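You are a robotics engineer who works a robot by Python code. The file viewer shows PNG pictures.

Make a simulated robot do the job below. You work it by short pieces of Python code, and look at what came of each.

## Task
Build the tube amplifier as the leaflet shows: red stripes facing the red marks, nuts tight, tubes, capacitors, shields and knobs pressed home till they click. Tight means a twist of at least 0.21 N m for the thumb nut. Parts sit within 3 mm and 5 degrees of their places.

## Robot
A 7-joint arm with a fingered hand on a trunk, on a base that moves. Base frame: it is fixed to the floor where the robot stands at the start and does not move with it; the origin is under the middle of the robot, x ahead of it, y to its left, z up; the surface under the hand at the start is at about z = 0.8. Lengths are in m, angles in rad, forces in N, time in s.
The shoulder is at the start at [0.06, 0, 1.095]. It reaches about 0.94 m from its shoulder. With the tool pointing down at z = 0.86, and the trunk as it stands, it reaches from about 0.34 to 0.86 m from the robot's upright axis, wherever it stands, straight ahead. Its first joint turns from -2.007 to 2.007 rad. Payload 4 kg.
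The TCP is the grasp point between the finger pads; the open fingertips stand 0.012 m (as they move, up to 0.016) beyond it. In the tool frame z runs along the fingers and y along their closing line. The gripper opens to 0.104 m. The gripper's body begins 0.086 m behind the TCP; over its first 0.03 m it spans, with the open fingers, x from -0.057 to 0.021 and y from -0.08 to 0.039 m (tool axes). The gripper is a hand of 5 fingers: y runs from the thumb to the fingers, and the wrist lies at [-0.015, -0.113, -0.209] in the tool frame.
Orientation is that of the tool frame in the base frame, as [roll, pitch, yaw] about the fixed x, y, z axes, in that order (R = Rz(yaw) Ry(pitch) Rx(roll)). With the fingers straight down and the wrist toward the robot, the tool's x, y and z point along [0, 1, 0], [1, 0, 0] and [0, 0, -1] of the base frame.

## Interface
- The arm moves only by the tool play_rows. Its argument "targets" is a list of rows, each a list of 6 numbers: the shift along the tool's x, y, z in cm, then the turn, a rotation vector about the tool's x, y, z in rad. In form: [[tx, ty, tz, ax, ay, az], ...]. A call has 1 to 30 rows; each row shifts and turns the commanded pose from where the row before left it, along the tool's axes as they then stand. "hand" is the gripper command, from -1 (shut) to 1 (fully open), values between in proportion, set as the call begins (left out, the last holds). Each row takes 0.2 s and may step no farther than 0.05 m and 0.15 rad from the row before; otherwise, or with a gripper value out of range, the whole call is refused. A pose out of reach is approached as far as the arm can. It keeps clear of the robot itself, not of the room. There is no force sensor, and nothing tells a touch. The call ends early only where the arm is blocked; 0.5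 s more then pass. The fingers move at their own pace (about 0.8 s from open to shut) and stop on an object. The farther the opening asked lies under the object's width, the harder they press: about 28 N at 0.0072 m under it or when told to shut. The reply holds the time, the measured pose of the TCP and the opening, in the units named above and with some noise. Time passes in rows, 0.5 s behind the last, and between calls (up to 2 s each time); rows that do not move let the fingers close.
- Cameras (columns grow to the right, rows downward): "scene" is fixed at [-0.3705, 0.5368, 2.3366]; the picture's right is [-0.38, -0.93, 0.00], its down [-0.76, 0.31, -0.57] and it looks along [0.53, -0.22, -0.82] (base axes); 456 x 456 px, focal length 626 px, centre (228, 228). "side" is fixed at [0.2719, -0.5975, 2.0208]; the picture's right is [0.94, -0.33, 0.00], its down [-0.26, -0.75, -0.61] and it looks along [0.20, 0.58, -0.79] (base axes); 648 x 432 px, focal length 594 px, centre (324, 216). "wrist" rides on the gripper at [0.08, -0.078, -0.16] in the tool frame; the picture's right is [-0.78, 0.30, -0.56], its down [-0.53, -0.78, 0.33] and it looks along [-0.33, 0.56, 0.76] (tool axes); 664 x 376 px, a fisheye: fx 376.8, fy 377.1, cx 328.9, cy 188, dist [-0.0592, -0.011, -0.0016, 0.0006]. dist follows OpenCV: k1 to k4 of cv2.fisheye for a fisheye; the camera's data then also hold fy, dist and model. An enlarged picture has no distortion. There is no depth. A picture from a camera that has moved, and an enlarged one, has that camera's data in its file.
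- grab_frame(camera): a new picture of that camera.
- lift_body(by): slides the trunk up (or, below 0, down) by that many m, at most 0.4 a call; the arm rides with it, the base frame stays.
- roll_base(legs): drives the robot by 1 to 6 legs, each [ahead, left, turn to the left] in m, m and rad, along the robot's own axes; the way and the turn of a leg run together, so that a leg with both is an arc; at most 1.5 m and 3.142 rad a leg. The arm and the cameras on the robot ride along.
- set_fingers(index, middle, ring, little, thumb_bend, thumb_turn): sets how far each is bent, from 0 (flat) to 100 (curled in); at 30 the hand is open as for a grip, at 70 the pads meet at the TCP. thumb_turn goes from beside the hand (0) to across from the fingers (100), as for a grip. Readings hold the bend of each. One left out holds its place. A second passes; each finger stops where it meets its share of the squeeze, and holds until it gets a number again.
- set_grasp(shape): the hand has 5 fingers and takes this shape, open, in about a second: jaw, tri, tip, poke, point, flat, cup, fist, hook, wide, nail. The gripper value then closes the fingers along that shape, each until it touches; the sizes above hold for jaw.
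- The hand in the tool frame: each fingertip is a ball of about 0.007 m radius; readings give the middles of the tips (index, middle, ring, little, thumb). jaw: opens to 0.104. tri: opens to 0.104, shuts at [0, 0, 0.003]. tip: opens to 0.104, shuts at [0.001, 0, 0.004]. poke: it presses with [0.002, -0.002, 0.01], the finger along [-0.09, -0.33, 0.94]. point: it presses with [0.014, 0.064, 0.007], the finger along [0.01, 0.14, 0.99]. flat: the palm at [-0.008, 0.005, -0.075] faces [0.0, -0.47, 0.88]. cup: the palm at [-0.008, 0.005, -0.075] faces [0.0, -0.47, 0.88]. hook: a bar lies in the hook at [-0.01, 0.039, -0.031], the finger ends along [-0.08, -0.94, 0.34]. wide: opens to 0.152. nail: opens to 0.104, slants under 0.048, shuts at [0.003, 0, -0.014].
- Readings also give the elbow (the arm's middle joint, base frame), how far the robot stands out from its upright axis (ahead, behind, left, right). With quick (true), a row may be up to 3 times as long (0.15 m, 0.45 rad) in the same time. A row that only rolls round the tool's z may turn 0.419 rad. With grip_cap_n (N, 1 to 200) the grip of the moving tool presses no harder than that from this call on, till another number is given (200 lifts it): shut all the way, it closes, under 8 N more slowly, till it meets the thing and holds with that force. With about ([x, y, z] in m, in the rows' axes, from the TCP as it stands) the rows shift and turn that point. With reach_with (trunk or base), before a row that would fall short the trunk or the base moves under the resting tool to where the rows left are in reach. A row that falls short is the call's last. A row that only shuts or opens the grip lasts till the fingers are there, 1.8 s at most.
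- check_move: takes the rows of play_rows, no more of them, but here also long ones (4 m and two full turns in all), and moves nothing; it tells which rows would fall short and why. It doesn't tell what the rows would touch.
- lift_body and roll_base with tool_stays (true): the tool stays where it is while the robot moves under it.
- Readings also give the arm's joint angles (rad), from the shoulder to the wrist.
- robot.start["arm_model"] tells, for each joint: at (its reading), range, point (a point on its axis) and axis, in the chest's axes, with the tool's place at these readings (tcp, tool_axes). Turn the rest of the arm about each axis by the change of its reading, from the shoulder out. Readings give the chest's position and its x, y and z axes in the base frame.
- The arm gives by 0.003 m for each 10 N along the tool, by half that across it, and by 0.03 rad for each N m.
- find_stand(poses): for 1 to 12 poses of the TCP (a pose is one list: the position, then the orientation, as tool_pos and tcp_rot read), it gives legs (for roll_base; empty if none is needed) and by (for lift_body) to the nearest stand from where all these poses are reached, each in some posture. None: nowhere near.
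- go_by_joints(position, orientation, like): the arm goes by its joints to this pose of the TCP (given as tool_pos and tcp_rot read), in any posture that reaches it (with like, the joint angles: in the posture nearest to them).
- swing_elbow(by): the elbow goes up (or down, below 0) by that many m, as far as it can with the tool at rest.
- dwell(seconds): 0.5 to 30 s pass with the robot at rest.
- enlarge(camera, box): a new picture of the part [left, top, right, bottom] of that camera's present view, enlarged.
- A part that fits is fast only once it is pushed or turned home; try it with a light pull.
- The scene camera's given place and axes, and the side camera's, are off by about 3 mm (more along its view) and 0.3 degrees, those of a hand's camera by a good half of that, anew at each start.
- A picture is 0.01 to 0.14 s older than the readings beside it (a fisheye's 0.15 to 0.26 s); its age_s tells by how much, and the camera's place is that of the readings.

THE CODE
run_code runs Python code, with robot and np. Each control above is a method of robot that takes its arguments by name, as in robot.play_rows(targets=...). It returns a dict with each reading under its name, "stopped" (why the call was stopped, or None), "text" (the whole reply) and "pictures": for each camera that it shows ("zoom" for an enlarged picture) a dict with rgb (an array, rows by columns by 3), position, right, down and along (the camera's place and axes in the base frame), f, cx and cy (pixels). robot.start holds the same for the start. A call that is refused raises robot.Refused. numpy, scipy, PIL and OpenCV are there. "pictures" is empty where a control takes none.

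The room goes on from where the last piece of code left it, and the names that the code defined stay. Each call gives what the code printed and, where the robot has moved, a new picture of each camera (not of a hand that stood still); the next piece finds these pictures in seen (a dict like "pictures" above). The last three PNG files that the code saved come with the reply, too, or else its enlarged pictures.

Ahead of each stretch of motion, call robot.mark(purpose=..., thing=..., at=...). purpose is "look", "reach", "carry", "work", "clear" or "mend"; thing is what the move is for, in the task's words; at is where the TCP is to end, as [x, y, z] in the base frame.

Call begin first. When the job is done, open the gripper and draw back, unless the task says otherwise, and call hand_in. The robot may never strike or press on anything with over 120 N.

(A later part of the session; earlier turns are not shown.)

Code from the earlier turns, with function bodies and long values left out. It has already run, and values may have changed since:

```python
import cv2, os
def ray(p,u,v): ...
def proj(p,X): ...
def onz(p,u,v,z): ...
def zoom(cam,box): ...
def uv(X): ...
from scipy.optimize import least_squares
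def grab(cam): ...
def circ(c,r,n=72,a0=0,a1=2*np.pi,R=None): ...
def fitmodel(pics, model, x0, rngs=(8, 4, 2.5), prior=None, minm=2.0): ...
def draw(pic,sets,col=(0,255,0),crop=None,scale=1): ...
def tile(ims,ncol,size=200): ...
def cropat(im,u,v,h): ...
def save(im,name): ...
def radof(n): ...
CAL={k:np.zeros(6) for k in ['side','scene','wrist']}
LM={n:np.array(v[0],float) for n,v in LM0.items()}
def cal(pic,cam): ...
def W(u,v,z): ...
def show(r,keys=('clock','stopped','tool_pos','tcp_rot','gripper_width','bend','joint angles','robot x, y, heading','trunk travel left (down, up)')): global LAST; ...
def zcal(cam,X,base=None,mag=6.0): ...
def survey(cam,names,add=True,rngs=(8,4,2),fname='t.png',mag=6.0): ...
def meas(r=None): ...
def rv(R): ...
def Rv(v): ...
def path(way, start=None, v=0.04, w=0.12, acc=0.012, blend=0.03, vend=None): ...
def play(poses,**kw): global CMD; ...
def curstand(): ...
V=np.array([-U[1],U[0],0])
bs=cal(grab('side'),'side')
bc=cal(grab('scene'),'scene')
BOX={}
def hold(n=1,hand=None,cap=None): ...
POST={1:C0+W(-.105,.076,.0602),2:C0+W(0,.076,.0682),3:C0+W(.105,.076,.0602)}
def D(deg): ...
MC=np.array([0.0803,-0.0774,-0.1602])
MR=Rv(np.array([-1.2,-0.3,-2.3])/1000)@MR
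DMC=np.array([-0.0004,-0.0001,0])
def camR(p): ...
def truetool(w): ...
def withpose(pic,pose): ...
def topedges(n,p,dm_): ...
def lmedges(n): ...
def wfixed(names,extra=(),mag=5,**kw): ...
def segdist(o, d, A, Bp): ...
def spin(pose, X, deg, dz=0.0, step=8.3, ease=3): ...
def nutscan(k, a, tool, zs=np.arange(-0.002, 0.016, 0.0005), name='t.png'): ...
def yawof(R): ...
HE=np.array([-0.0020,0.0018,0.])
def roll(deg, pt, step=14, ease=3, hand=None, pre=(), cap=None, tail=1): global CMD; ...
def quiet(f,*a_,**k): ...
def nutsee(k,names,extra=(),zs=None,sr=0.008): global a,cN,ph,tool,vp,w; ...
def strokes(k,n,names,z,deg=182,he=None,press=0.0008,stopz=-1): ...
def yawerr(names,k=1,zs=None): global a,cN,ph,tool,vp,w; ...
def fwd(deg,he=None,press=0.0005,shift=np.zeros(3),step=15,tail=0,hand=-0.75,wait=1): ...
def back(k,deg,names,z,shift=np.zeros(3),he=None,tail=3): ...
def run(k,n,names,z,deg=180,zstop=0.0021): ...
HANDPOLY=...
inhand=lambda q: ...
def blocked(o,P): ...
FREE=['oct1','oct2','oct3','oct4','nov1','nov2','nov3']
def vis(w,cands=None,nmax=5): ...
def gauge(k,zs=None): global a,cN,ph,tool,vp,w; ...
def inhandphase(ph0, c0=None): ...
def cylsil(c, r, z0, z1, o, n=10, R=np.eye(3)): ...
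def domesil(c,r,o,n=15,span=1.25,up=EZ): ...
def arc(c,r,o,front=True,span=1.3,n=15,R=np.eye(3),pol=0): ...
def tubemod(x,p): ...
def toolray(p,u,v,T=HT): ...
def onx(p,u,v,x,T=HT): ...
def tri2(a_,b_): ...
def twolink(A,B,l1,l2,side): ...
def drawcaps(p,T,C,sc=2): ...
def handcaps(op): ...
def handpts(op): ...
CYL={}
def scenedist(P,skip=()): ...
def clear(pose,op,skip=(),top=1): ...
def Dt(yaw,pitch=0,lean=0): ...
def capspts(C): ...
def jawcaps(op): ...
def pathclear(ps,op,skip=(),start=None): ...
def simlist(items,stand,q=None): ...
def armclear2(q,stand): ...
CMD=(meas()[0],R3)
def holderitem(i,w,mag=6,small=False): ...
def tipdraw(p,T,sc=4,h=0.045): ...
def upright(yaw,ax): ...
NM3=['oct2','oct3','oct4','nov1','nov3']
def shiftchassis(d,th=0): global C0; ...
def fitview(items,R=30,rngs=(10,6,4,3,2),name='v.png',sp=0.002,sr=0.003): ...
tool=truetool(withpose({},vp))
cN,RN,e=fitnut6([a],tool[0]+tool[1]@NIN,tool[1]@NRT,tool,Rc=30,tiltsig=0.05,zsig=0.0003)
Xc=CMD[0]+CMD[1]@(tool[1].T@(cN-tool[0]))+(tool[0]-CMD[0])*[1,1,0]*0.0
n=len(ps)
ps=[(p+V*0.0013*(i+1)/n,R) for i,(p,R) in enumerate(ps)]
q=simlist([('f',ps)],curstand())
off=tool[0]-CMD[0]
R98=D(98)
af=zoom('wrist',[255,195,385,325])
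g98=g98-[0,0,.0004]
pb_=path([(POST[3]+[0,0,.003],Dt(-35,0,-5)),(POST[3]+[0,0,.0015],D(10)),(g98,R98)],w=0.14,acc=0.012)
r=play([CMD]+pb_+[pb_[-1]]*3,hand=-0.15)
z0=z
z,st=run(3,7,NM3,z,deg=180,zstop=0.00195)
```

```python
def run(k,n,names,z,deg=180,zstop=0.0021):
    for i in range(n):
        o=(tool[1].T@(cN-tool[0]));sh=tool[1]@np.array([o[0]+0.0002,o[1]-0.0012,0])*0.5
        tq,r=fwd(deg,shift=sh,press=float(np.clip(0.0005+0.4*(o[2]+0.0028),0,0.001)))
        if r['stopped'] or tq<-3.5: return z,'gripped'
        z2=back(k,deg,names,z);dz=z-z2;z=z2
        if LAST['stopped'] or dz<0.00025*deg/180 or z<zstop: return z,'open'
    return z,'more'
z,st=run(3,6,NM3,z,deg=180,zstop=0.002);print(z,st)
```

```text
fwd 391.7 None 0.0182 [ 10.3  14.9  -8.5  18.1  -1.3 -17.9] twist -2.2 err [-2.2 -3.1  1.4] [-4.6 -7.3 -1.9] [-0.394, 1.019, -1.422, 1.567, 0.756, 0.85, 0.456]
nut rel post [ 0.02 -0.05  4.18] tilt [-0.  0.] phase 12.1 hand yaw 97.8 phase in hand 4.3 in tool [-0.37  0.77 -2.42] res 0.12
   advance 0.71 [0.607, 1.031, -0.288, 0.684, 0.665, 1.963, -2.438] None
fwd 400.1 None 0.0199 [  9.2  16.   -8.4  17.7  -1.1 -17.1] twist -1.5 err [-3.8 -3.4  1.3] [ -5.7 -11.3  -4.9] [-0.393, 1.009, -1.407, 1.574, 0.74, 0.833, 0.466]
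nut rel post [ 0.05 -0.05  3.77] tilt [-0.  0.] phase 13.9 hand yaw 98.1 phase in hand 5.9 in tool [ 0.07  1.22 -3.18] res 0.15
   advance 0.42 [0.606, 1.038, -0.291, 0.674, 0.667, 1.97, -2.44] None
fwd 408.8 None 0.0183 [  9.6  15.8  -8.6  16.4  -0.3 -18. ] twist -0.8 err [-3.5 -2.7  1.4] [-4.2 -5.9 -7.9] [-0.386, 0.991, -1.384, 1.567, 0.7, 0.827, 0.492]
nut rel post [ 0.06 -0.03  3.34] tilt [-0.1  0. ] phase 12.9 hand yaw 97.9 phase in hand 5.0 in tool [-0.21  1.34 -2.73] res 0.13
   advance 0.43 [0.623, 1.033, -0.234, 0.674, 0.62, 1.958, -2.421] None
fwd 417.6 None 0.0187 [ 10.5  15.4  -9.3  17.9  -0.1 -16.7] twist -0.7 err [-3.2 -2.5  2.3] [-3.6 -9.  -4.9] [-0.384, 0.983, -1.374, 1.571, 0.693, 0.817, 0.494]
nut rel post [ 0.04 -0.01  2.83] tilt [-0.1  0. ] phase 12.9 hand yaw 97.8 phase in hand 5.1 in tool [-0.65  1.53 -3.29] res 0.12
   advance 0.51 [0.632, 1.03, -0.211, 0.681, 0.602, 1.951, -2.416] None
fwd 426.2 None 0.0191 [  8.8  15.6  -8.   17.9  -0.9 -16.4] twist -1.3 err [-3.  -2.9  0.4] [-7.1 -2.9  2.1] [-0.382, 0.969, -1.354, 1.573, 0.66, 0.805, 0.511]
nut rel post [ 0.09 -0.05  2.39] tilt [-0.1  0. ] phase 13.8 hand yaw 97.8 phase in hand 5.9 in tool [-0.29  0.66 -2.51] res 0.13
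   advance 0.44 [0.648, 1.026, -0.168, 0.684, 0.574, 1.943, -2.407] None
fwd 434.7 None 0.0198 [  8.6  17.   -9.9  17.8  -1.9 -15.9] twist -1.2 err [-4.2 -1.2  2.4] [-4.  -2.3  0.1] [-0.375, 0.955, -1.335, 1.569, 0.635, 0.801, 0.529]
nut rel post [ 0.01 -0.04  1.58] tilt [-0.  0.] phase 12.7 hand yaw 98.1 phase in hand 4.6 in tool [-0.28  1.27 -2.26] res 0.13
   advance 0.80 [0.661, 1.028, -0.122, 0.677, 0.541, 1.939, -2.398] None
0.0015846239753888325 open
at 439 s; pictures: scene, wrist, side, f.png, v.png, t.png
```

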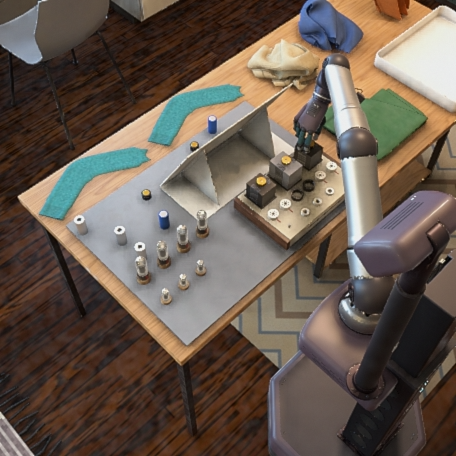

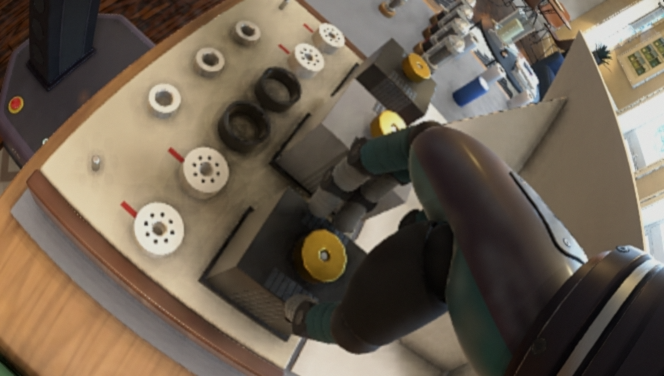

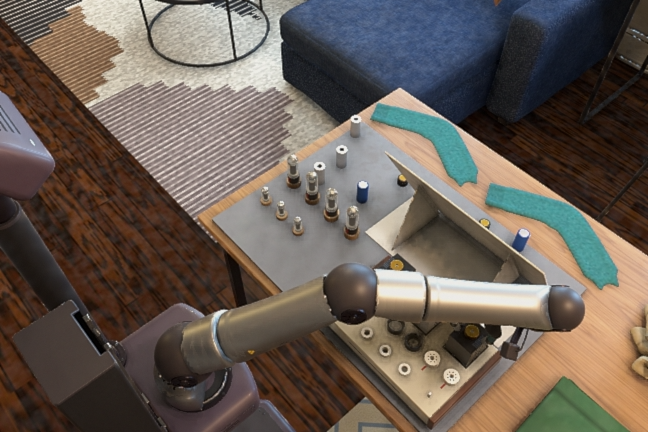

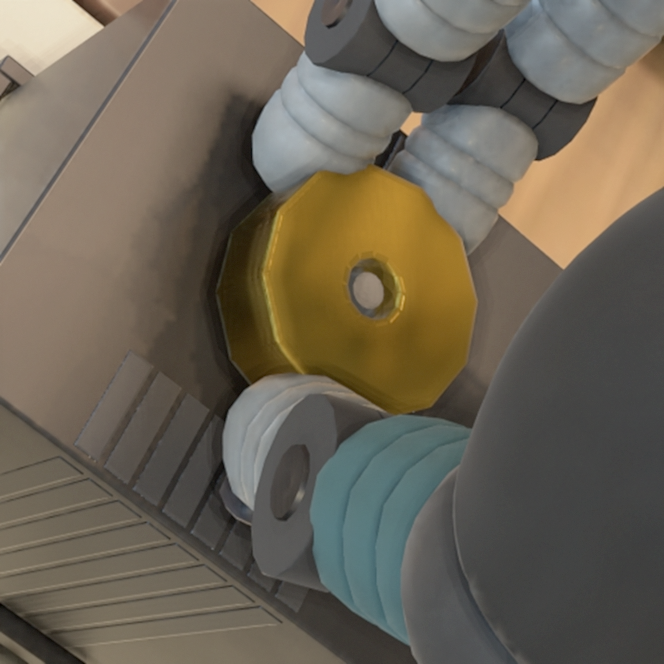

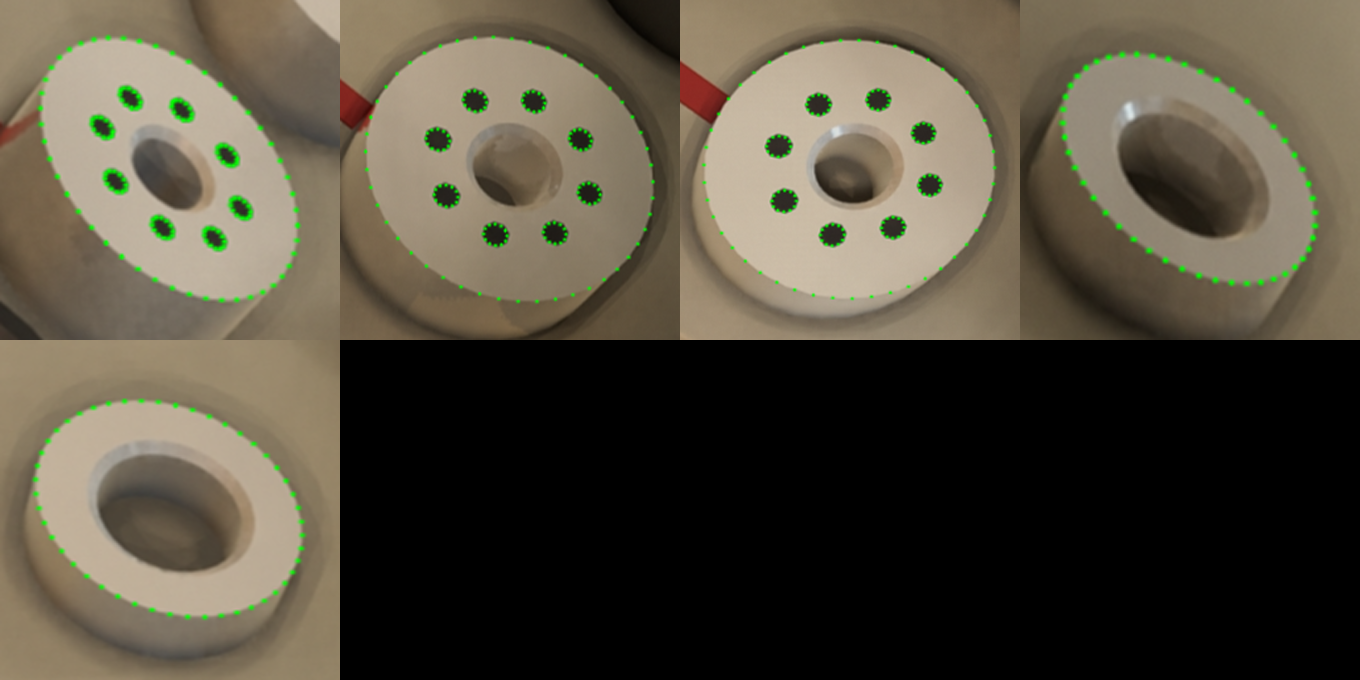

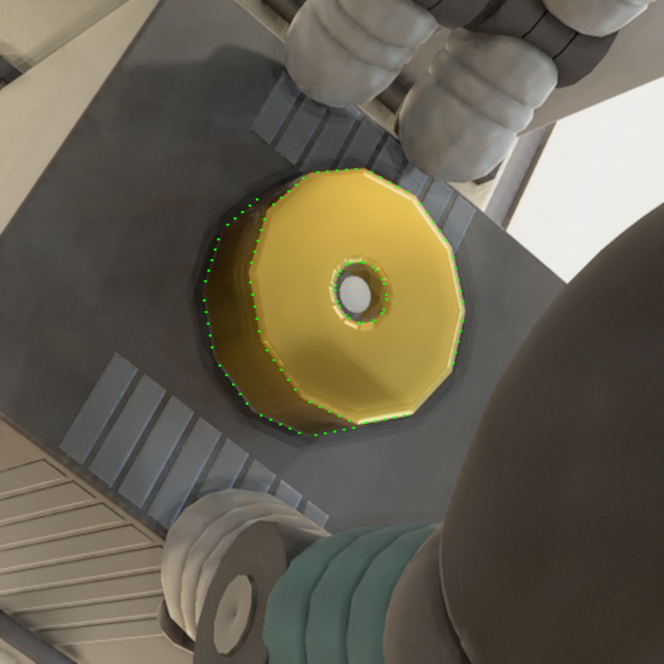

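```python
e00=rv(meas()[1]@CMD[1].T)[2]*1000;print('unloaded',e00)
r=quiet(roll,-68,HE,step=14,ease=2,hand=-0.73,pre=[(0,0,0.0012),(0,0,0)],tail=2)
pb,eb=inhandphase(4);p1=pb
for i in range(5):
    if abs(pb-4.6)>6: break
    r=quiet(roll,-16,HE,step=8,ease=2,tail=2);p1,e1=inhandphase(p1)
    if abs(p1-pb)>3.5 or e1>5: break
```

```text
unloaded 2.7217584057467215
yaw 30.0 in-hand phase 3.5 res 0.14 in tool [ 0.3  0.8 -4.6] yaw give 1.4 pos [-0.1 -2.6 -1.1] tips [  7.8  16.7  -8.9  16.9  -0.6 -17.9] 0.0213
yaw 14.0 in-hand phase 3.6 res 0.10 in tool [ 0.1  0.6 -4.3] yaw give -0.4 pos [-1.  -2.7 -1.4] tips [  8.2  15.8 -10.3  15.6  -0.6 -17.9] 0.0196
yaw -2.0 in-hand phase 8.5 res 0.12 in tool [-0.9  0.7 -4.3] yaw give 7.9 pos [-1.5 -2.9 -2.4] tips [  9.2  15.1  -9.5  16.   -2.4 -18. ] 0.0196
at 444 s; pictures: scene, wrist, side, t.png
```

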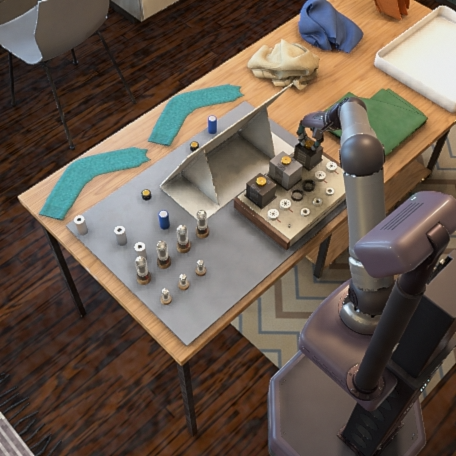

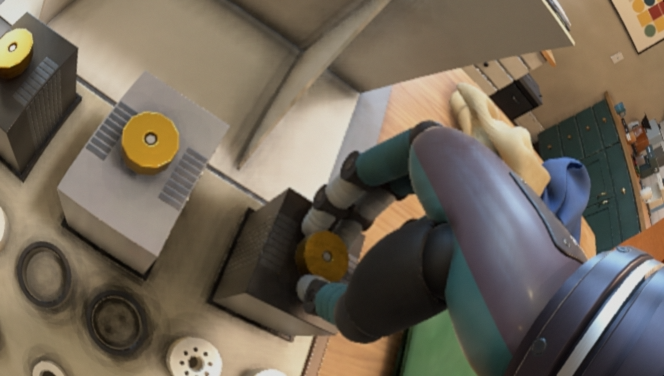

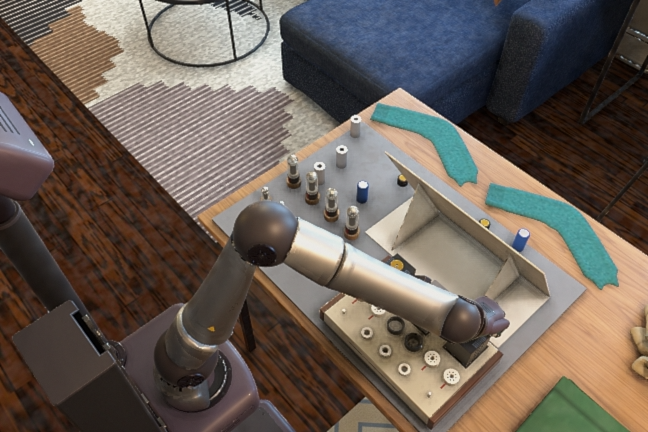

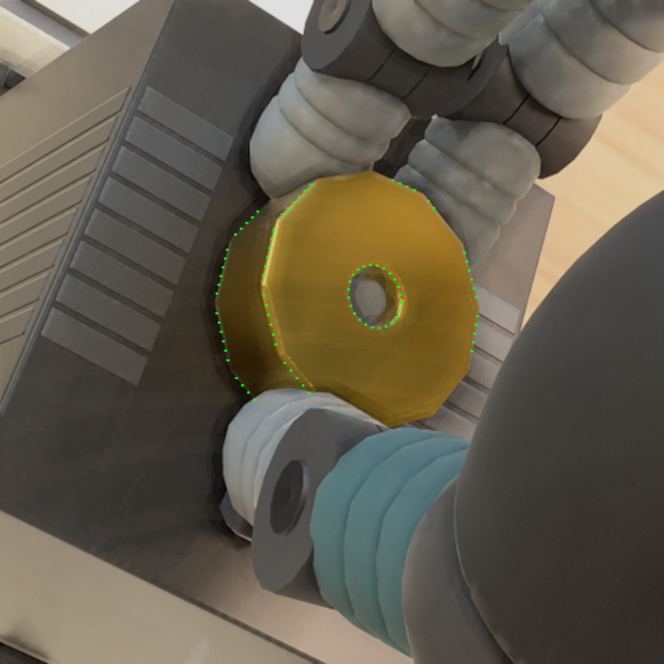

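```python
last=p1+yawof(CMD[1]);tot=0
r=quiet(roll,-9,HE,step=4.5,ease=1,pre=[(-0.0026,0.0006,0),(-0.0026,0.0006,0)],tail=3);p1,e1=inhandphase(p1);tot+=last-p1-yawof(CMD[1]);print('  nut turned',round(tot,1))
for i in range(3):
    last=p1+yawof(CMD[1])
    r=quiet(roll,-6,HE,step=3,ease=1,pre=[(-0.0005,0,0)],tail=3);p1,e1=inhandphase(p1+3);d=last-p1-yawof(CMD[1]);tot+=d;print('  nut turned',round(d,1),round(tot,1))
    if e1>11.5 or p1>11 or LAST['fingertips'][4][0]<-0.002 or d<2: break
```

```text
yaw -11.0 in-hand phase 7.7 res 0.18 in tool [ 1.  -0.2 -4.4] yaw give 12.9 pos [ 1.2 -2.7 -2.5] tips [  9.2  15.1  -8.4  15.9  -1.4 -18.6] 0.0189
  nut turned 9.9
yaw -17.0 in-hand phase 10.6 res 0.25 in tool [ 0.3 -0.7 -4.3] yaw give 10.7 pos [ 1.8 -3.9 -2.3] tips [  7.9  15.2  -8.4  15.9  -2.  -19.7] 0.0192
  nut turned 3.1 12.9
yaw -23.0 in-hand phase 12.2 res 0.21 in tool [-0.1 -0.6 -3.9] yaw give 11.4 pos [ 1.6 -4.2 -2.4] tips [  7.9  15.2  -8.4  15.9  -2.  -19.7] 0.0192
  nut turned 4.4 17.3
at 448 s; pictures: scene, wrist, side, t.png
```

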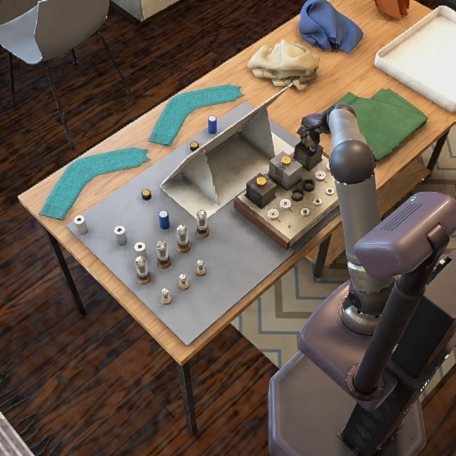

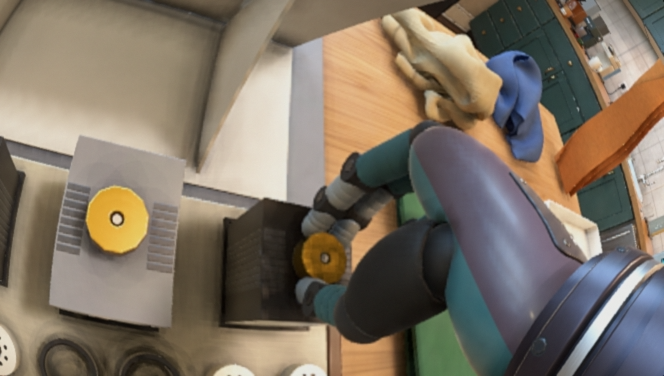

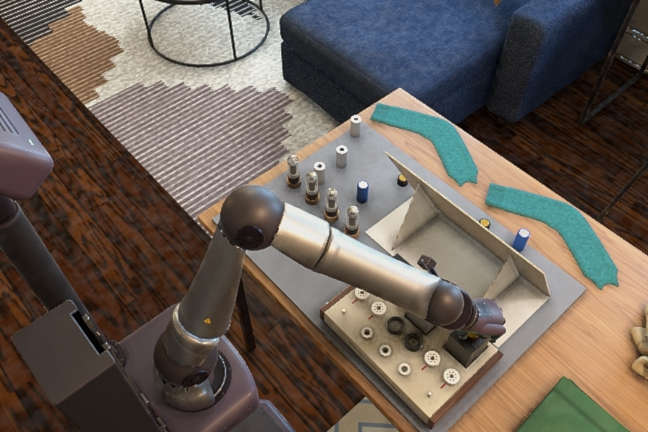

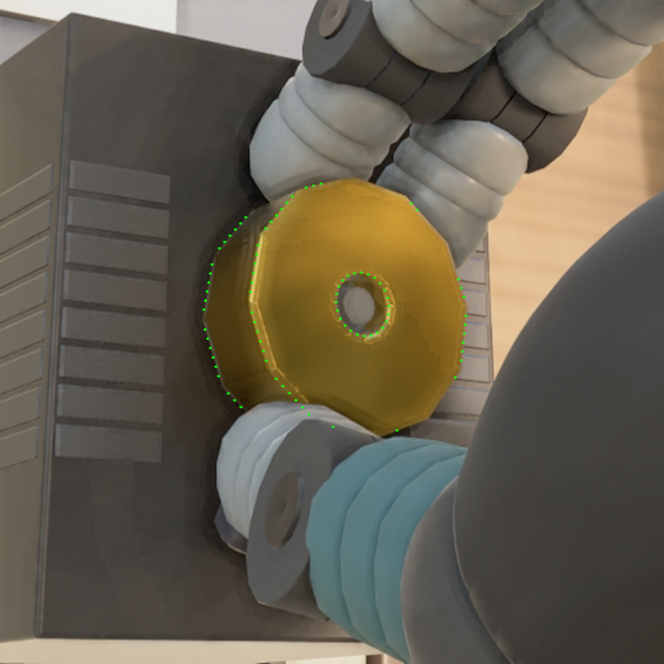

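```python
robot.mark(purpose='clear',thing='thumb nut',at=[float(x) for x in CMD[0]])
wl=cal(grab('wrist'),'wrist');itl=[(lambda p:(p,topedges('TPs',p,BOX['TPs'][1])))(zcal('wrist',LM['TPs']-[0,0,.015],wl,3))]
vl=quiet(fitview,itl,sr=0.006,sp=0.006,R=60);tl=truetool(withpose({},vl));print('loaded',(rv(tl[1]@CMD[1].T)*1000).round(1))
r=hold(3,hand=-0.1)
vp,w=quiet(wfixed,[],['TPs'],sr=0.006,sp=0.006,R=60);tool=truetool(withpose({},vp));print('free',(rv(tool[1]@CMD[1].T)*1000).round(1),(CMD[1].T@(meas()[0]-CMD[0])*1000).round(1))
a=withpose(cal(zoom('wrist',[255,195,385,325]),'wrist'),vp);cN,ph=nutscan(3,a,tool,zs=np.arange(0.0005,0.0022,0.0004))
o1=survey('side',['oct1','oct4','nov1','nov3'],add=False,fname='g.png')
```

```text
loaded [ 0.4 16.3 19.9]
clock: 450.8 | stopped: None | gripper_width: 0.0472 | bend: [52.0, 52.0, 95.0, 96.0, 52.0, 100.0] | joint angles: [0.262, 0.497, -0.536, 1.67, 0.873, 0.545, -0.913]
  uvz [0.4477 0.6102 0.9319] err mm [-3.1 -0.8  2.4] mrad [-3.1 -4.5  3.4] rows 3
free [-4.6  5.6  8.4] [-0.8 -3.1 -2.4]
nut rel post [-0.46  0.68  2.3 ] tilt [ 0. -0.] phase 8.8 hand yaw -22.5 phase in hand 1.4 in tool [ 3.63 -2.27 -4.7 ] res 0.47
side oct1 [0.05 0.09] 16.02 0.05 True
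side oct4 [0.16 0.05] 16.02 0.06 True
side nov1 [0.06 0.04] 12.23 0.05 True
side nov3 [0.11 0.02] 12.23 0.05 True
at 451 s; pictures: scene, wrist, side, v.png, t.png, g.png
```

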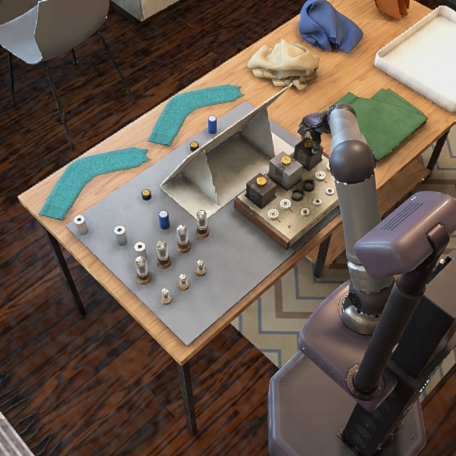

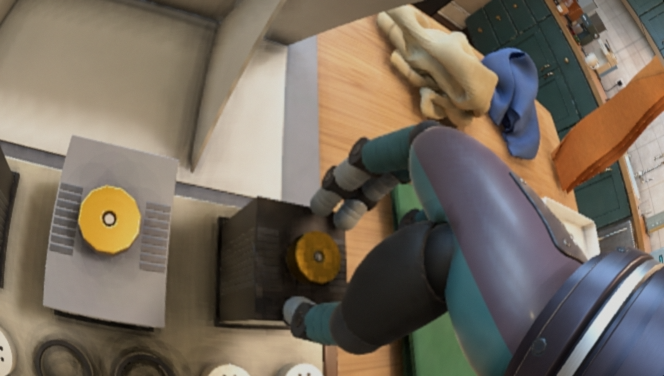

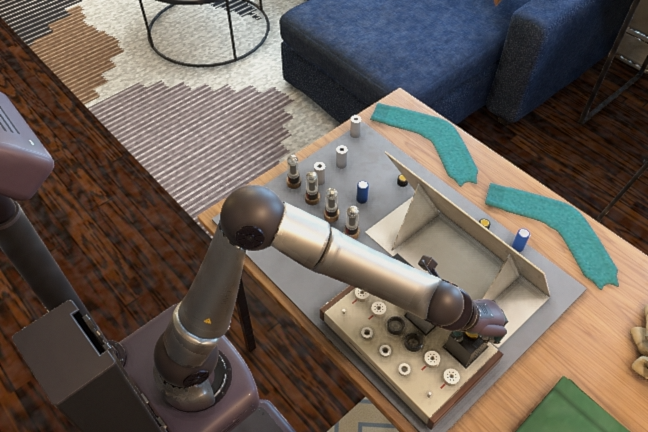

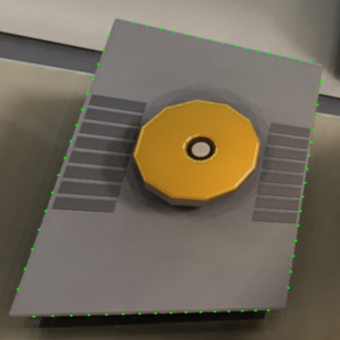

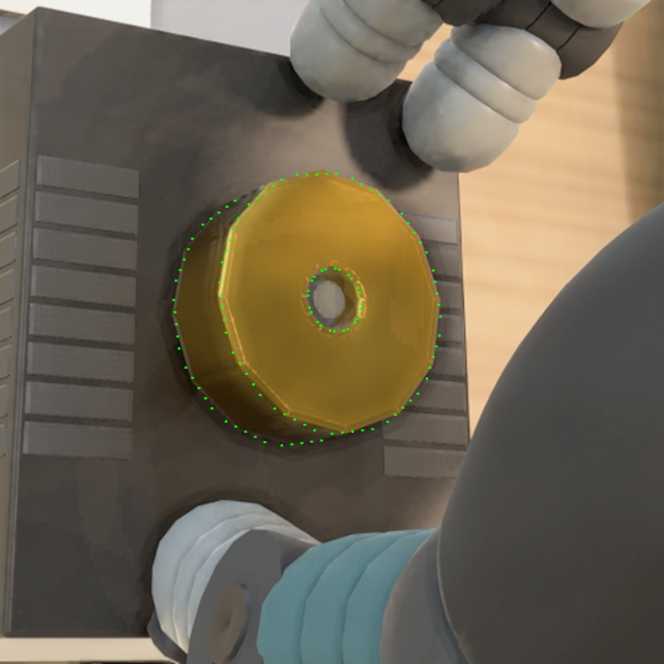

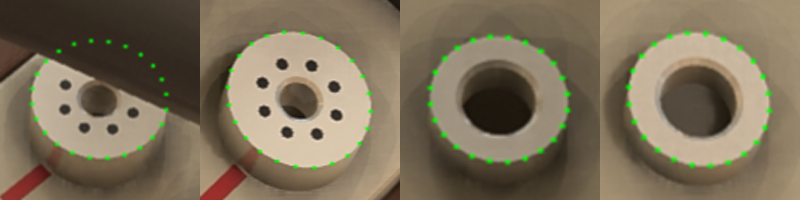

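```python
def relpose(p1,p2):
    g1,g2=[cv2.cvtColor(p['rgb'],cv2.COLOR_RGB2GRAY).astype(np.float32) for p in(p1,p2)]
    nrm=lambda g:np.clip(128+50*(g-cv2.GaussianBlur(g,(0,0),8))/(np.sqrt(cv2.GaussianBlur((g-cv2.GaussianBlur(g,(0,0),8))**2,(0,0),12))+4),0,255).astype(np.uint8)
    g1,g2=nrm(g1),nrm(g2);m=np.full(g1.shape,255,np.uint8);cv2.fillPoly(m,[HANDPOLY.astype(np.int32)],0);m=cv2.erode(m,np.ones((25,25),np.uint8))
    pts=cv2.goodFeaturesToTrack(cv2.cvtColor(p1['rgb'],cv2.COLOR_RGB2GRAY),400,0.01,6,mask=m);q,st,_=cv2.calcOpticalFlowPyrLK(g1,g2,pts,None,winSize=(15,15),maxLevel=2)
    pts,q=pts[st[:,0]==1,0]+.5,q[st[:,0]==1,0]+.5;X=[]
    for u,v in pts:
        o,d=ray(p1,u,v);t=(0.83-o[2])/d[2] if d[2]<0 else 99;P=o+t*d;uu=uv(P)
        if t>5 or not(-.27<uu[0]<1.4 and .4<uu[1]<1.1): t=3.0
        X.append(o+t*d)
    X=np.array(X);far=np.linalg.norm(X-p1['position'],axis=1)>2.5
    def res(x): return (proj(withpose(p1,(p1['position']+x[:3],Rv(x[3:])@camR(p1))),X)-q).ravel()
    s=least_squares(res,np.zeros(6),loss='cauchy',f_scale=0.3,x_scale=1e-3)
    s2=least_squares(lambda y:res(np.r_[s.x[:3],y]).reshape(-1,2)[far].ravel(),s.x[3:],loss='cauchy',f_scale=0.3,x_scale=1e-3)
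    print(len(X),far.sum(),'all',(s.x*1000).round(1),'far only',(s2.x*1000).round(1),np.median(np.abs(s2.fun)).round(2));return s2.x
relpose(wl,w);
```

```text
304 121 all [  2.   -2.9  -0.4  -4.5  -3.2 -10.4] far only [ -4.8  -3.  -10.4] 0.15
at 451 s; pictures: none, as the robot has not moved
```

```python
shiftchassis(np.array([0.0001,0.00005,0]))
pS=zcal('side',LM['capL']-[0,0,.03],bs,6);pC=zcal('scene',LM['capL']-[0,0,.03],bc,6)
def capmod(x,p):
    o=p['position'];c=np.array([x[0],x[1],0]);return cylsil(c,x[2],.814,x[3]-.004,o)+[(*circ(c+[0,0,x[3]],.0111,30),1)]+arc(c+[0,0,x[4]],x[2],o)+arc(c+[0,0,x[5]],x[2],o,front=False,span=1.0)
x,e=fitmodel([pS,pC],capmod,[*LM['capL'][:2],.0148,LM['capL'][2],.811,.868],(4,2,1.5));print(uv([x[0],x[1],0]),(x[2:]*1000).round(2),e)
ims=[cropat(draw(p,[m[0] for m in capmod(x,p)],scale=3),*(3*proj(p,LM['capL']-[0,0,.03])),int(3*.04*p['f']/np.linalg.norm(LM['capL']-p['position']))) for p in(pS,pC)]
pR=zcal('side',LM['ring2'],bs,6);ims.append(cropat(draw(pR,[circ(LM['ring2'],.0189,24)[0],circ(LM['ring2'],.016,24)[0]],scale=4),*(4*proj(pR,LM['ring2'])),int(4*.03*pR['f']/np.linalg.norm(LM['ring2']-pR['position']))))
save(tile(ims,3,600),'a.png')
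def yawtable(X,op,skip,ys=range(-120,121,15),dz=0):
    HP=handpts(op);out=[]
    for y in ys:
        R=D(y);c=clear((X-R@np.array([0,.0012,0]),R),HP,skip)[0];out.append(f'{y}:{c[0]:.0f} {c[1]}/{c[2]}')
    print(' | '.join(out))
print('pick capL');yawtable(LM['capL']-[0,0,.006],0.045,('capL',))
print('ring1');yawtable(LM['ring1']+[0,0,.040],0.040,())
CYL['cap1']=(LM['ring1']+[0,0,.046],.015,0);print('ring2');yawtable(LM['ring2']+[0,0,.040],0.038,());del CYL['cap1']
```

```text
[-0.0183  0.7577  0.    ] [ 14.81 869.57 809.99 864.58] 0.08006363539132273
pick capL
-120:29 big3/little | -105:30 big3/little | -90:37 big3/little | -75:39 big3/little | -60:42 mat/index | -45:42 mat/index | -30:36 big3/thenar | -15:29 board/palm | 0:28 board/palm | 15:32 board/wrist | 30:13 board/wrist | 45:-7 board/wrist | 60:-28 board/wrist | 75:-40 board/wrist | 90:-22 board/wrist | 105:-7 board/cam | 120:-8 board/cam
ring1
-120:20 T1s/thumb | -105:26 TPs/index | -90:18 TPs/index | -75:8 TPs/index | -60:-0 TPs/index | -45:-6 TPs/index | -30:-9 TPs/index | -15:-10 TPs/index | 0:-9 TPs/middle | 15:-10 TPs/middle | 30:-1 TPs/middle | 45:7 TPs/middle | 60:14 TPs/ring | 75:16 TPs/ring | 90:18 TPs/ring | 105:16 TPs/thumb | 120:7 TPs/thumb
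ring2
-120:5 cap1/thumb | -105:-2 cap1/thumb | -90:-4 cap1/thumb | -75:-2 cap1/thumb | -60:5 cap1/thumb | -45:6 TPs/index | -30:-3 TPs/index | -15:-10 TPs/index | 0:-8 TPs/index | 15:-10 TPs/middle | 30:-8 TPs/middle | 45:-5 TPs/middle | 60:-2 cap1/index | 75:-4 cap1/index | 90:-2 cap1/middle | 105:-4 cap1/middle | 120:-2 cap1/middle
at 451 s; pictures: a.png
```

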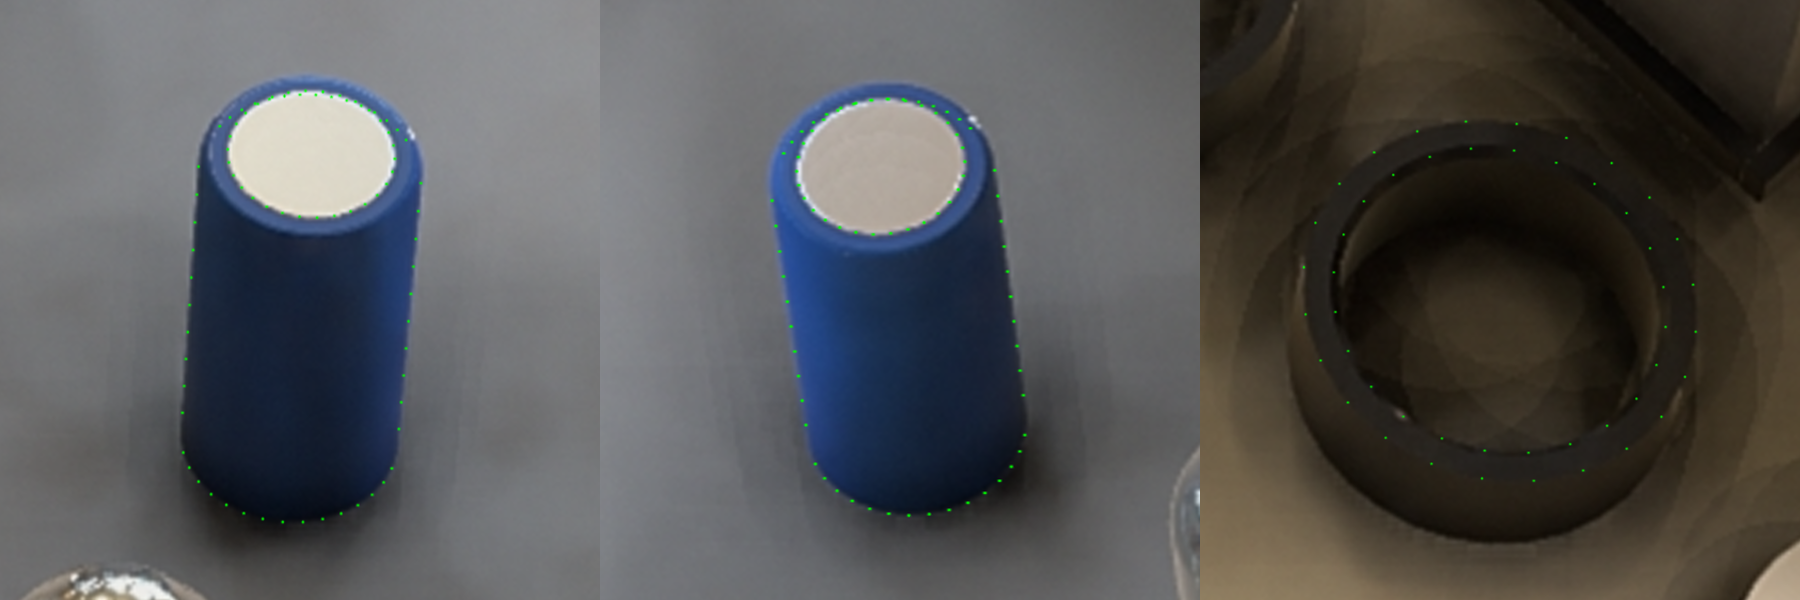

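```python
z1=cal(zoom('scene',[150,170,456,456]),'scene');z2=cal(zoom('side',[0,170,390,432]),'side')
save(cv2.resize(z1['rgb'],None,fx=2.5,fy=2.5,interpolation=cv2.INTER_CUBIC),'a.png');save(cv2.resize(z2['rgb'],None,fx=2,fy=2,interpolation=cv2.INTER_CUBIC),'b.png')
print('mid leg foot',uv(onz(bc,635/2,555/2,0)),'corner leg',uv(onz(bc,387/2,865/2,0)),'side corner leg',uv(onz(bs,502/2,697/2,0)),'far leg',uv(onz(bc,163/2,630/2,0)));print(LAST['stands out'],LAST['chest position'],z1['rgb'].shape)
print(robot.start['arm_model'])
```

```text
mid leg foot [0.6023 0.5696 0.    ] corner leg [-0.2299  0.4516  0.    ] side corner leg [-0.2309  0.4533  0.    ] far leg [-0.2363  1.1329  0.    ]
[0.586, 0.276, 0.28, 0.36] [0.1302, -0.0989, 1.0033] (456, 456, 3)
{'at': [-0.35483, -0.01082, 0.30159, 1.80275, -0.48712, 0.87249, 0.88663], 'range': [[-1.95477, 1.95477], [-0.31416, 2.70526], [-2.56563, 2.56563], [0.03491, 2.6529], [-2.86234, 2.86234], [-2.00713, 2.00713], [-3.00197, 3.00197]], 'point': [[0.0664, -0.0081, -0.1013], [0.067, -0.0089, -0.0013], [0.0666, -0.0101, 0.1037], [0.0657, -0.013, 0.3486], [0.1521, 0.0538, 0.324], [0.3358, 0.1958, 0.2717], [0.3774, 0.1967, 0.2154]], 'axis': [[-0.0064, 0.0081, -0.9999], [-0.3474, 0.9377, 0.0098], [-0.0038, -0.0119, 0.9999], [-0.6103, 0.7921, 0.0071], [0.7718, 0.5966, -0.2199], [-0.6228, 0.6397, -0.4503], [0.5942, 0.0124, -0.8042]], 'slides': [False, False, False, False, False, False, False], 'tcp': [0.4473, 0.2141, 0.0616], 'tool_axes': [[0.0007, 0.9999, 0.0159], [1.0, -0.0005, -0.0095], [-0.0095, 0.0159, -0.9998]]}
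at 451 s; pictures: a.png, b.png
```

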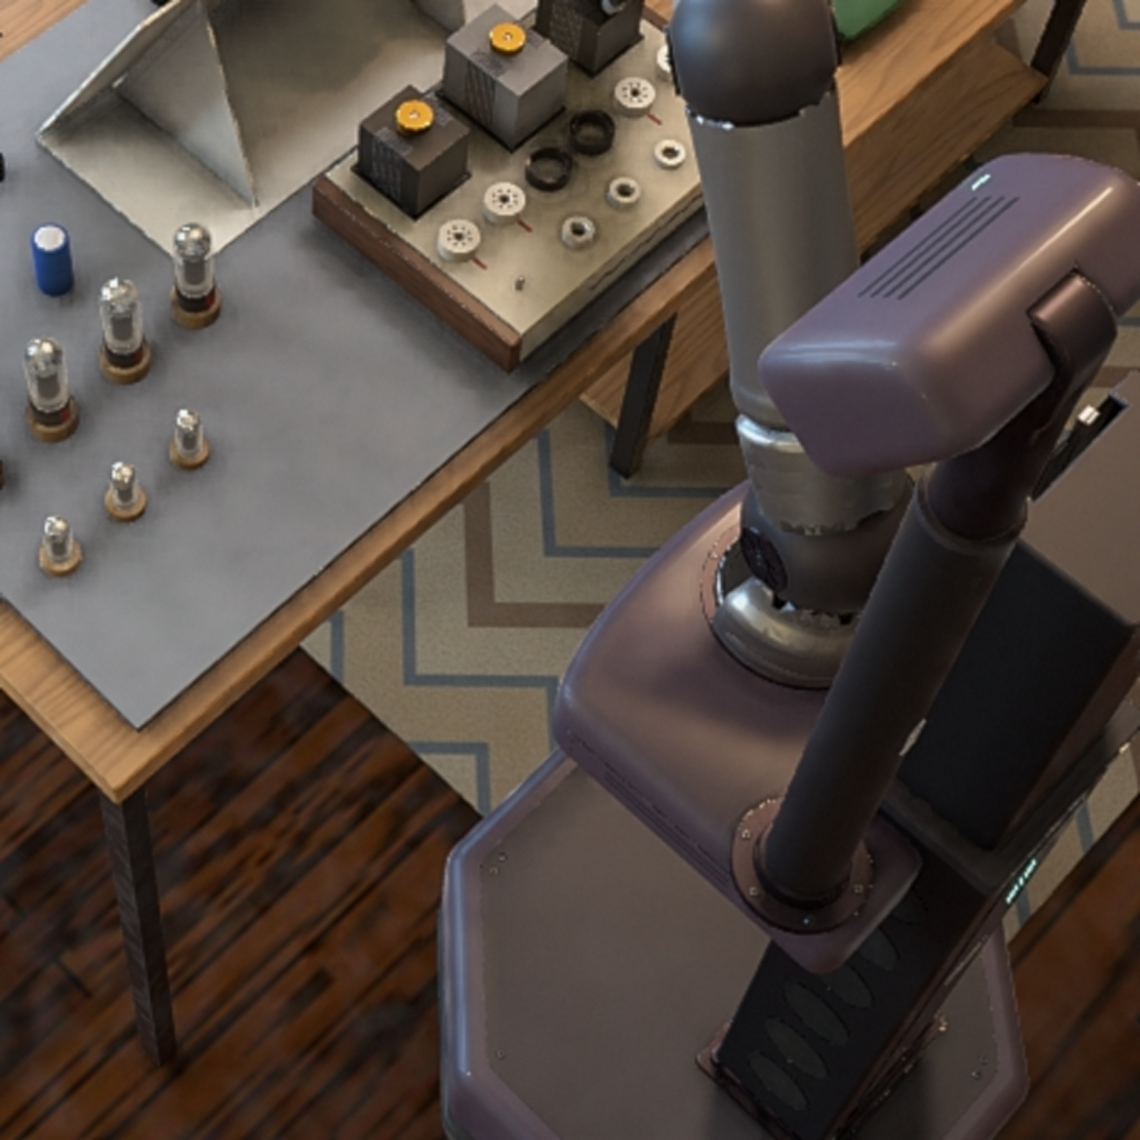

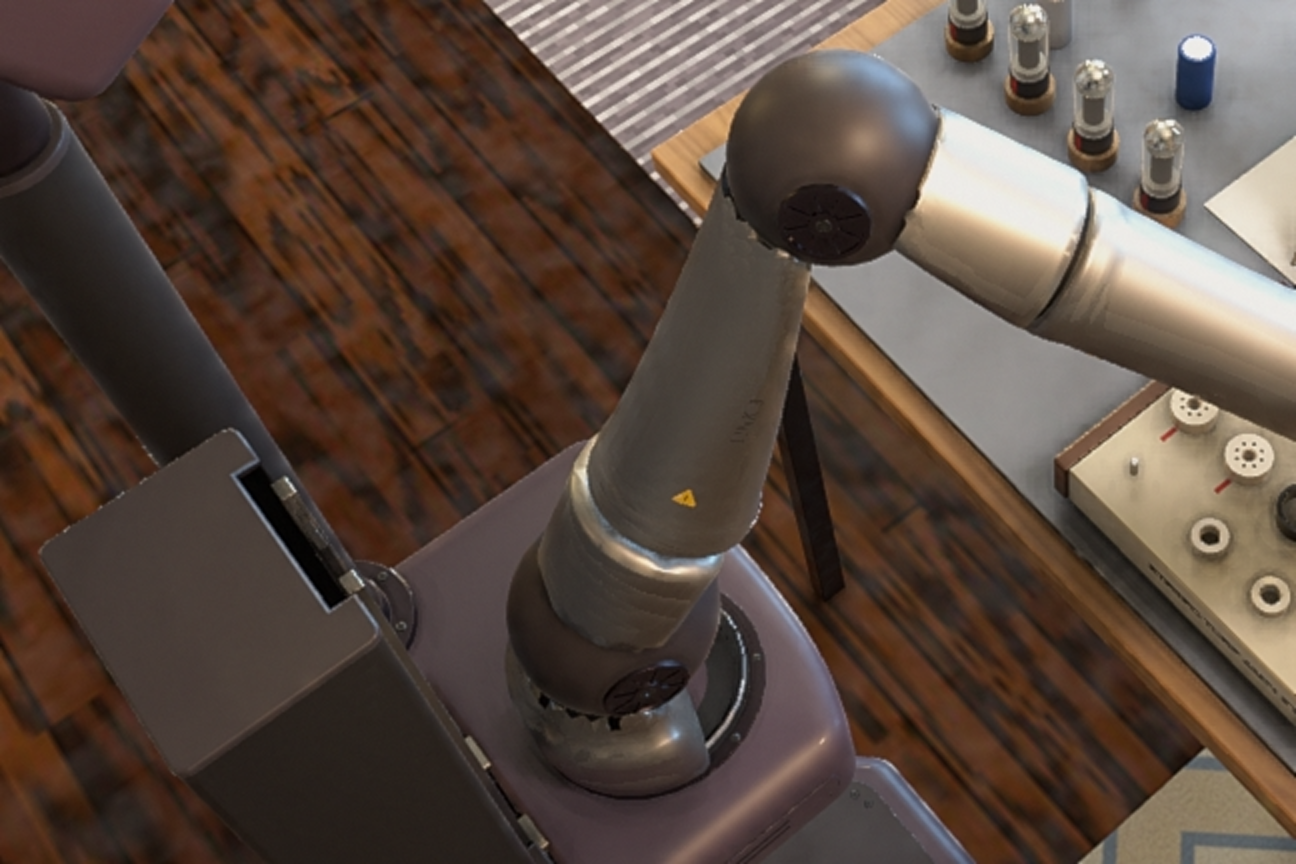

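```python
def camat(pose):
    w=grab0.copy();R=pose[1]@MR@Rv(CAL['wrist'][3:]);return withpose(w,(pose[0]+pose[1]@(MC+MR@CAL['wrist'][:3]+DMC),R))
grab0={k:v for k,v in cal(grab('wrist'),'wrist').items()}
GY=np.array([-0.0002,0.0012,0])
Rk=D(-35);Gk=LM['capL']-[0,0,.007]-Rk@GY
wayA=[(CMD[0]+[0,0,0.05],CMD[1]),(W(0.2,0.62,0.99),D(-30)),(W(0.0,0.68,0.975),Rk),(Gk+W(0,0,0.075),Rk),(Gk+[0,0,0.03],Rk)]
psA=path(wayA,v=0.036,w=0.11,acc=0.008,blend=0.05);print(pathclear(psA,0.047,('nutp3','T2s','capL')));qA=simlist([('A',psA),('g',[(Gk,Rk)])],curstand())
for y in(-90,-80,75,85):
    Rp=D(y);Pp=LM['ring1']+[0,0,0.006+0.0526]-Rp@GY
    wayC=[(Gk+[0,0,0.06],Rk),(W(-0.015,0.735,0.985),Rk),(W(0.05,0.64,1.0),D(-35+(y+35)*.2)),(W(0.24,0.57,1.01),D(-35+(y+35)*.75)),(Pp+[0,0,0.04],Rp),(Pp,Rp,0.014)]
    psC=path(wayC,start=(Gk,Rk),v=0.036,w=0.11,acc=0.008,blend=0.04);print(y,pathclear(psC,0.024,('capL',),start=(Gk,Rk)),vis(camat((Pp,Rp)),FREE+['ring2']));simlist([('C',psC)],curstand(),qA)
```

```text
[(19.5, 'board', 'palm', 18), (30.3, 'nutp2', 'thumb', 5), (42.0, 'nutp1', 'thumb', 8), (51.6, 'TPs', 'thumb', 4)]
A rows 22 err 0.0 armclr 0.110 minJ6 0.51 maxdq 0.19 margin 0.59 [-0.92  0.97 -0.95  1.26  0.28  0.79  0.86]
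g rows 1 err 0.0 armclr 0.107 minJ6 0.74 maxdq 0.05 margin 1.04 [-0.91  1.01 -0.93  1.28  0.29  0.74  0.87]
-90 [(10.6, 'board', 'palm', 5), (19.0, 'TPs', 'index', 20), (61.0, 'nutp1', 'index', 13)] ['oct4']
C rows 21 err 0.1 armclr 0.107 minJ6 0.74 maxdq 0.11 margin 0.69 [-0.9   0.7  -1.4   1.92  0.12  0.83  1.16]
-80 [(10.4, 'board', 'palm', 5), (15.9, 'TPs', 'index', 20), (60.4, 'nutp1', 'index', 14)] ['oct2']
C rows 21 err 0.1 armclr 0.107 minJ6 0.70 maxdq 0.12 margin 0.68 [-0.93  0.62 -1.39  1.98  0.07  0.7   1.04]
75 [(6.7, 'board', 'palm', 6), (18.4, 'TPs', 'middle', 27), (55.9, 'nutp1', 'middle', 20)] ['oct1', 'nov1', 'nov2']
C rows 28 err 0.1 armclr 0.107 minJ6 0.54 maxdq 0.29 margin 0.42 [ 0.16  0.56 -0.65  1.61  0.87  1.54 -2.35]
85 [(6.5, 'board', 'palm', 6), (21.8, 'TPs', 'middle', 28), (56.1, 'nutp1', 'middle', 21)] ['oct1', 'nov1', 'nov2']
C rows 29 err 0.1 armclr 0.107 minJ6 0.54 maxdq 0.28 margin 0.34 [ 0.19  0.59 -0.61  1.54  0.8   1.61 -2.45]
at 451 s; pictures: none, as the robot has not moved
```

```python
def capedges(c,R,o,zlo=-0.058,bottom=True):
    S=cylsil(c,.0149,zlo+.003,-.004,o,14,R)+[(*circ(c,.0111,36,R=R),1)]
    if bottom: S+=arc(c-R[:,2]*.0590,.0146,o,R=R,n=17)
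    return S
def mask(p,S,tool=None,occ=None,margin=0.001):
    out=[]
    for s in S:
        q=np.atleast_2d(proj(p,s[0]));H_,W_=p['rgb'].shape[:2];ok=(q[:,0]>6)&(q[:,0]<W_-6)&(q[:,1]>6)&(q[:,1]<H_-6)
        if tool is not None: ok&=~handocc2(p,s[0],tool,margin)
        if occ is not None: ok&=~occ(p['position'],s[0])
        if ok.sum()>1: out.append((s[0][ok],s[1][ok],s[2][ok],s[3]))
    return out
def handocc2(pic,P,tool,margin=0.001):
    p,R=tool;o=pic['position'];d=P-o;occ=np.zeros(len(P),bool);FT=np.array(LAST['fingertips']);op=(FT[:2,1].mean()-FT[4,1])-.014;dy=(FT[:2,1].mean()+FT[4,1])/2
    for A,B_,r_,nm in handcaps(op):
        if nm in('cam',) and pic.get('cam')=='wrist': continue
        s=np.array([0,dy,0]) if nm in('index','middle','thumb') else 0
        occ|=segdist(o,d*0.999,p+R@(A+s),p+R@(B_+s+1e-6))<r_+margin
    return occ
def zbox(w,P,pad=10,minh=55):
    q=proj(w,P);lo,hi=q.min(0),q.max(0);c=(lo+hi)/2;h=min(188,max(minh,(hi-lo).max()/2+pad));c=np.clip(c,[h,h],[664-h,376-h])
    return cal(zoom('wrist',[c[0]-h,c[1]-h,c[0]+h,c[1]+h]),'wrist')
def partitem(fn,c,w,tool=None,occ=None,**k):
    S=fn(c,np.eye(3),w['position'],**k);p=zbox(w,np.vstack([s[0] for s in S]));return (p,mask(p,S,tool,occ))
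def viewfix(its,**k):
    global vp,tool
    vp=fitview([i for i in its if len(i[1])],**{**dict(R=50,sp=0.003,sr=0.005),**k});tool=truetool(withpose({},vp))
    print('  tool vs cmd uvz',((uv(tool[0])-uv(CMD[0]))*1000).round(1),'mrad',(rv(tool[1]@CMD[1].T)*1000).round(1),' reading vs cmd',((uv(meas()[0])-uv(CMD[0]))*1000).round(1))
def lmitems(w,names,mag=5):
    out=[]
    for n in names:
        P=circ(LM[n],radof(n)[0],16)[0];q=proj(w,P)
        if (q>8).all() and (q[:,0]<656).all() and (q[:,1]<368).all() and not inhand(q).any() and not blocked(w['position'],P).any(): out.append((zcal('wrist',LM[n],w,mag),lmedges(n)))
    return out
robot.mark(purpose='reach',thing='capacitor',at=[float(x) for x in Gk])
wayA=[(CMD[0]+[0,0,0.05],CMD[1]),(W(0.2,0.61,0.99),D(-30)),(W(-0.01,0.67,0.97),Rk),(Gk+W(-0.004,-0.004,0.07),Rk),(Gk+[0,0,0.028],Rk,0.02)]
psA=path(wayA,v=0.036,w=0.11,acc=0.008,blend=0.05);print(pathclear(psA,0.047,('nutp3','T2s','capL')))
r=play(psA+[psA[-1]]*3)
w=cal(grab('wrist'),'wrist');tool=truetool(w)
viewfix([partitem(capedges,LM['capL'],w,tool)]+lmitems(w,['knobL','shield1','shield2','shield3']))
```

```text
[(25.5, 'board', 'palm', 19), (31.2, 'nutp2', 'thumb', 5), (34.0, 'big3', 'thumb', 17), (43.2, 'nutp1', 'middle', 10)]
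clock: 456.9 | stopped: None | gripper_width: 0.0472 | bend: [52.0, 52.0, 95.0, 96.0, 52.0, 100.0] | joint angles: [-0.913, 0.948, -0.953, 1.293, 0.302, 0.764, 0.822]
  uvz [-0.0197  0.7533  0.8914] err mm [-3.4 -0.8  0.8] mrad [-0.6  1.8  1.8] rows 26
  view fix mm [ 1.4  0.5 -1.3] mrad [-2.4  2.1 -1.6] res 0.36
  tool vs cmd uvz [ 0.2 -1.6  0.2] mrad [-2.7  0.8  1.1]  reading vs cmd [-0.6 -3.4  0.8]
at 457 s; pictures: scene, wrist, side, v.png
```

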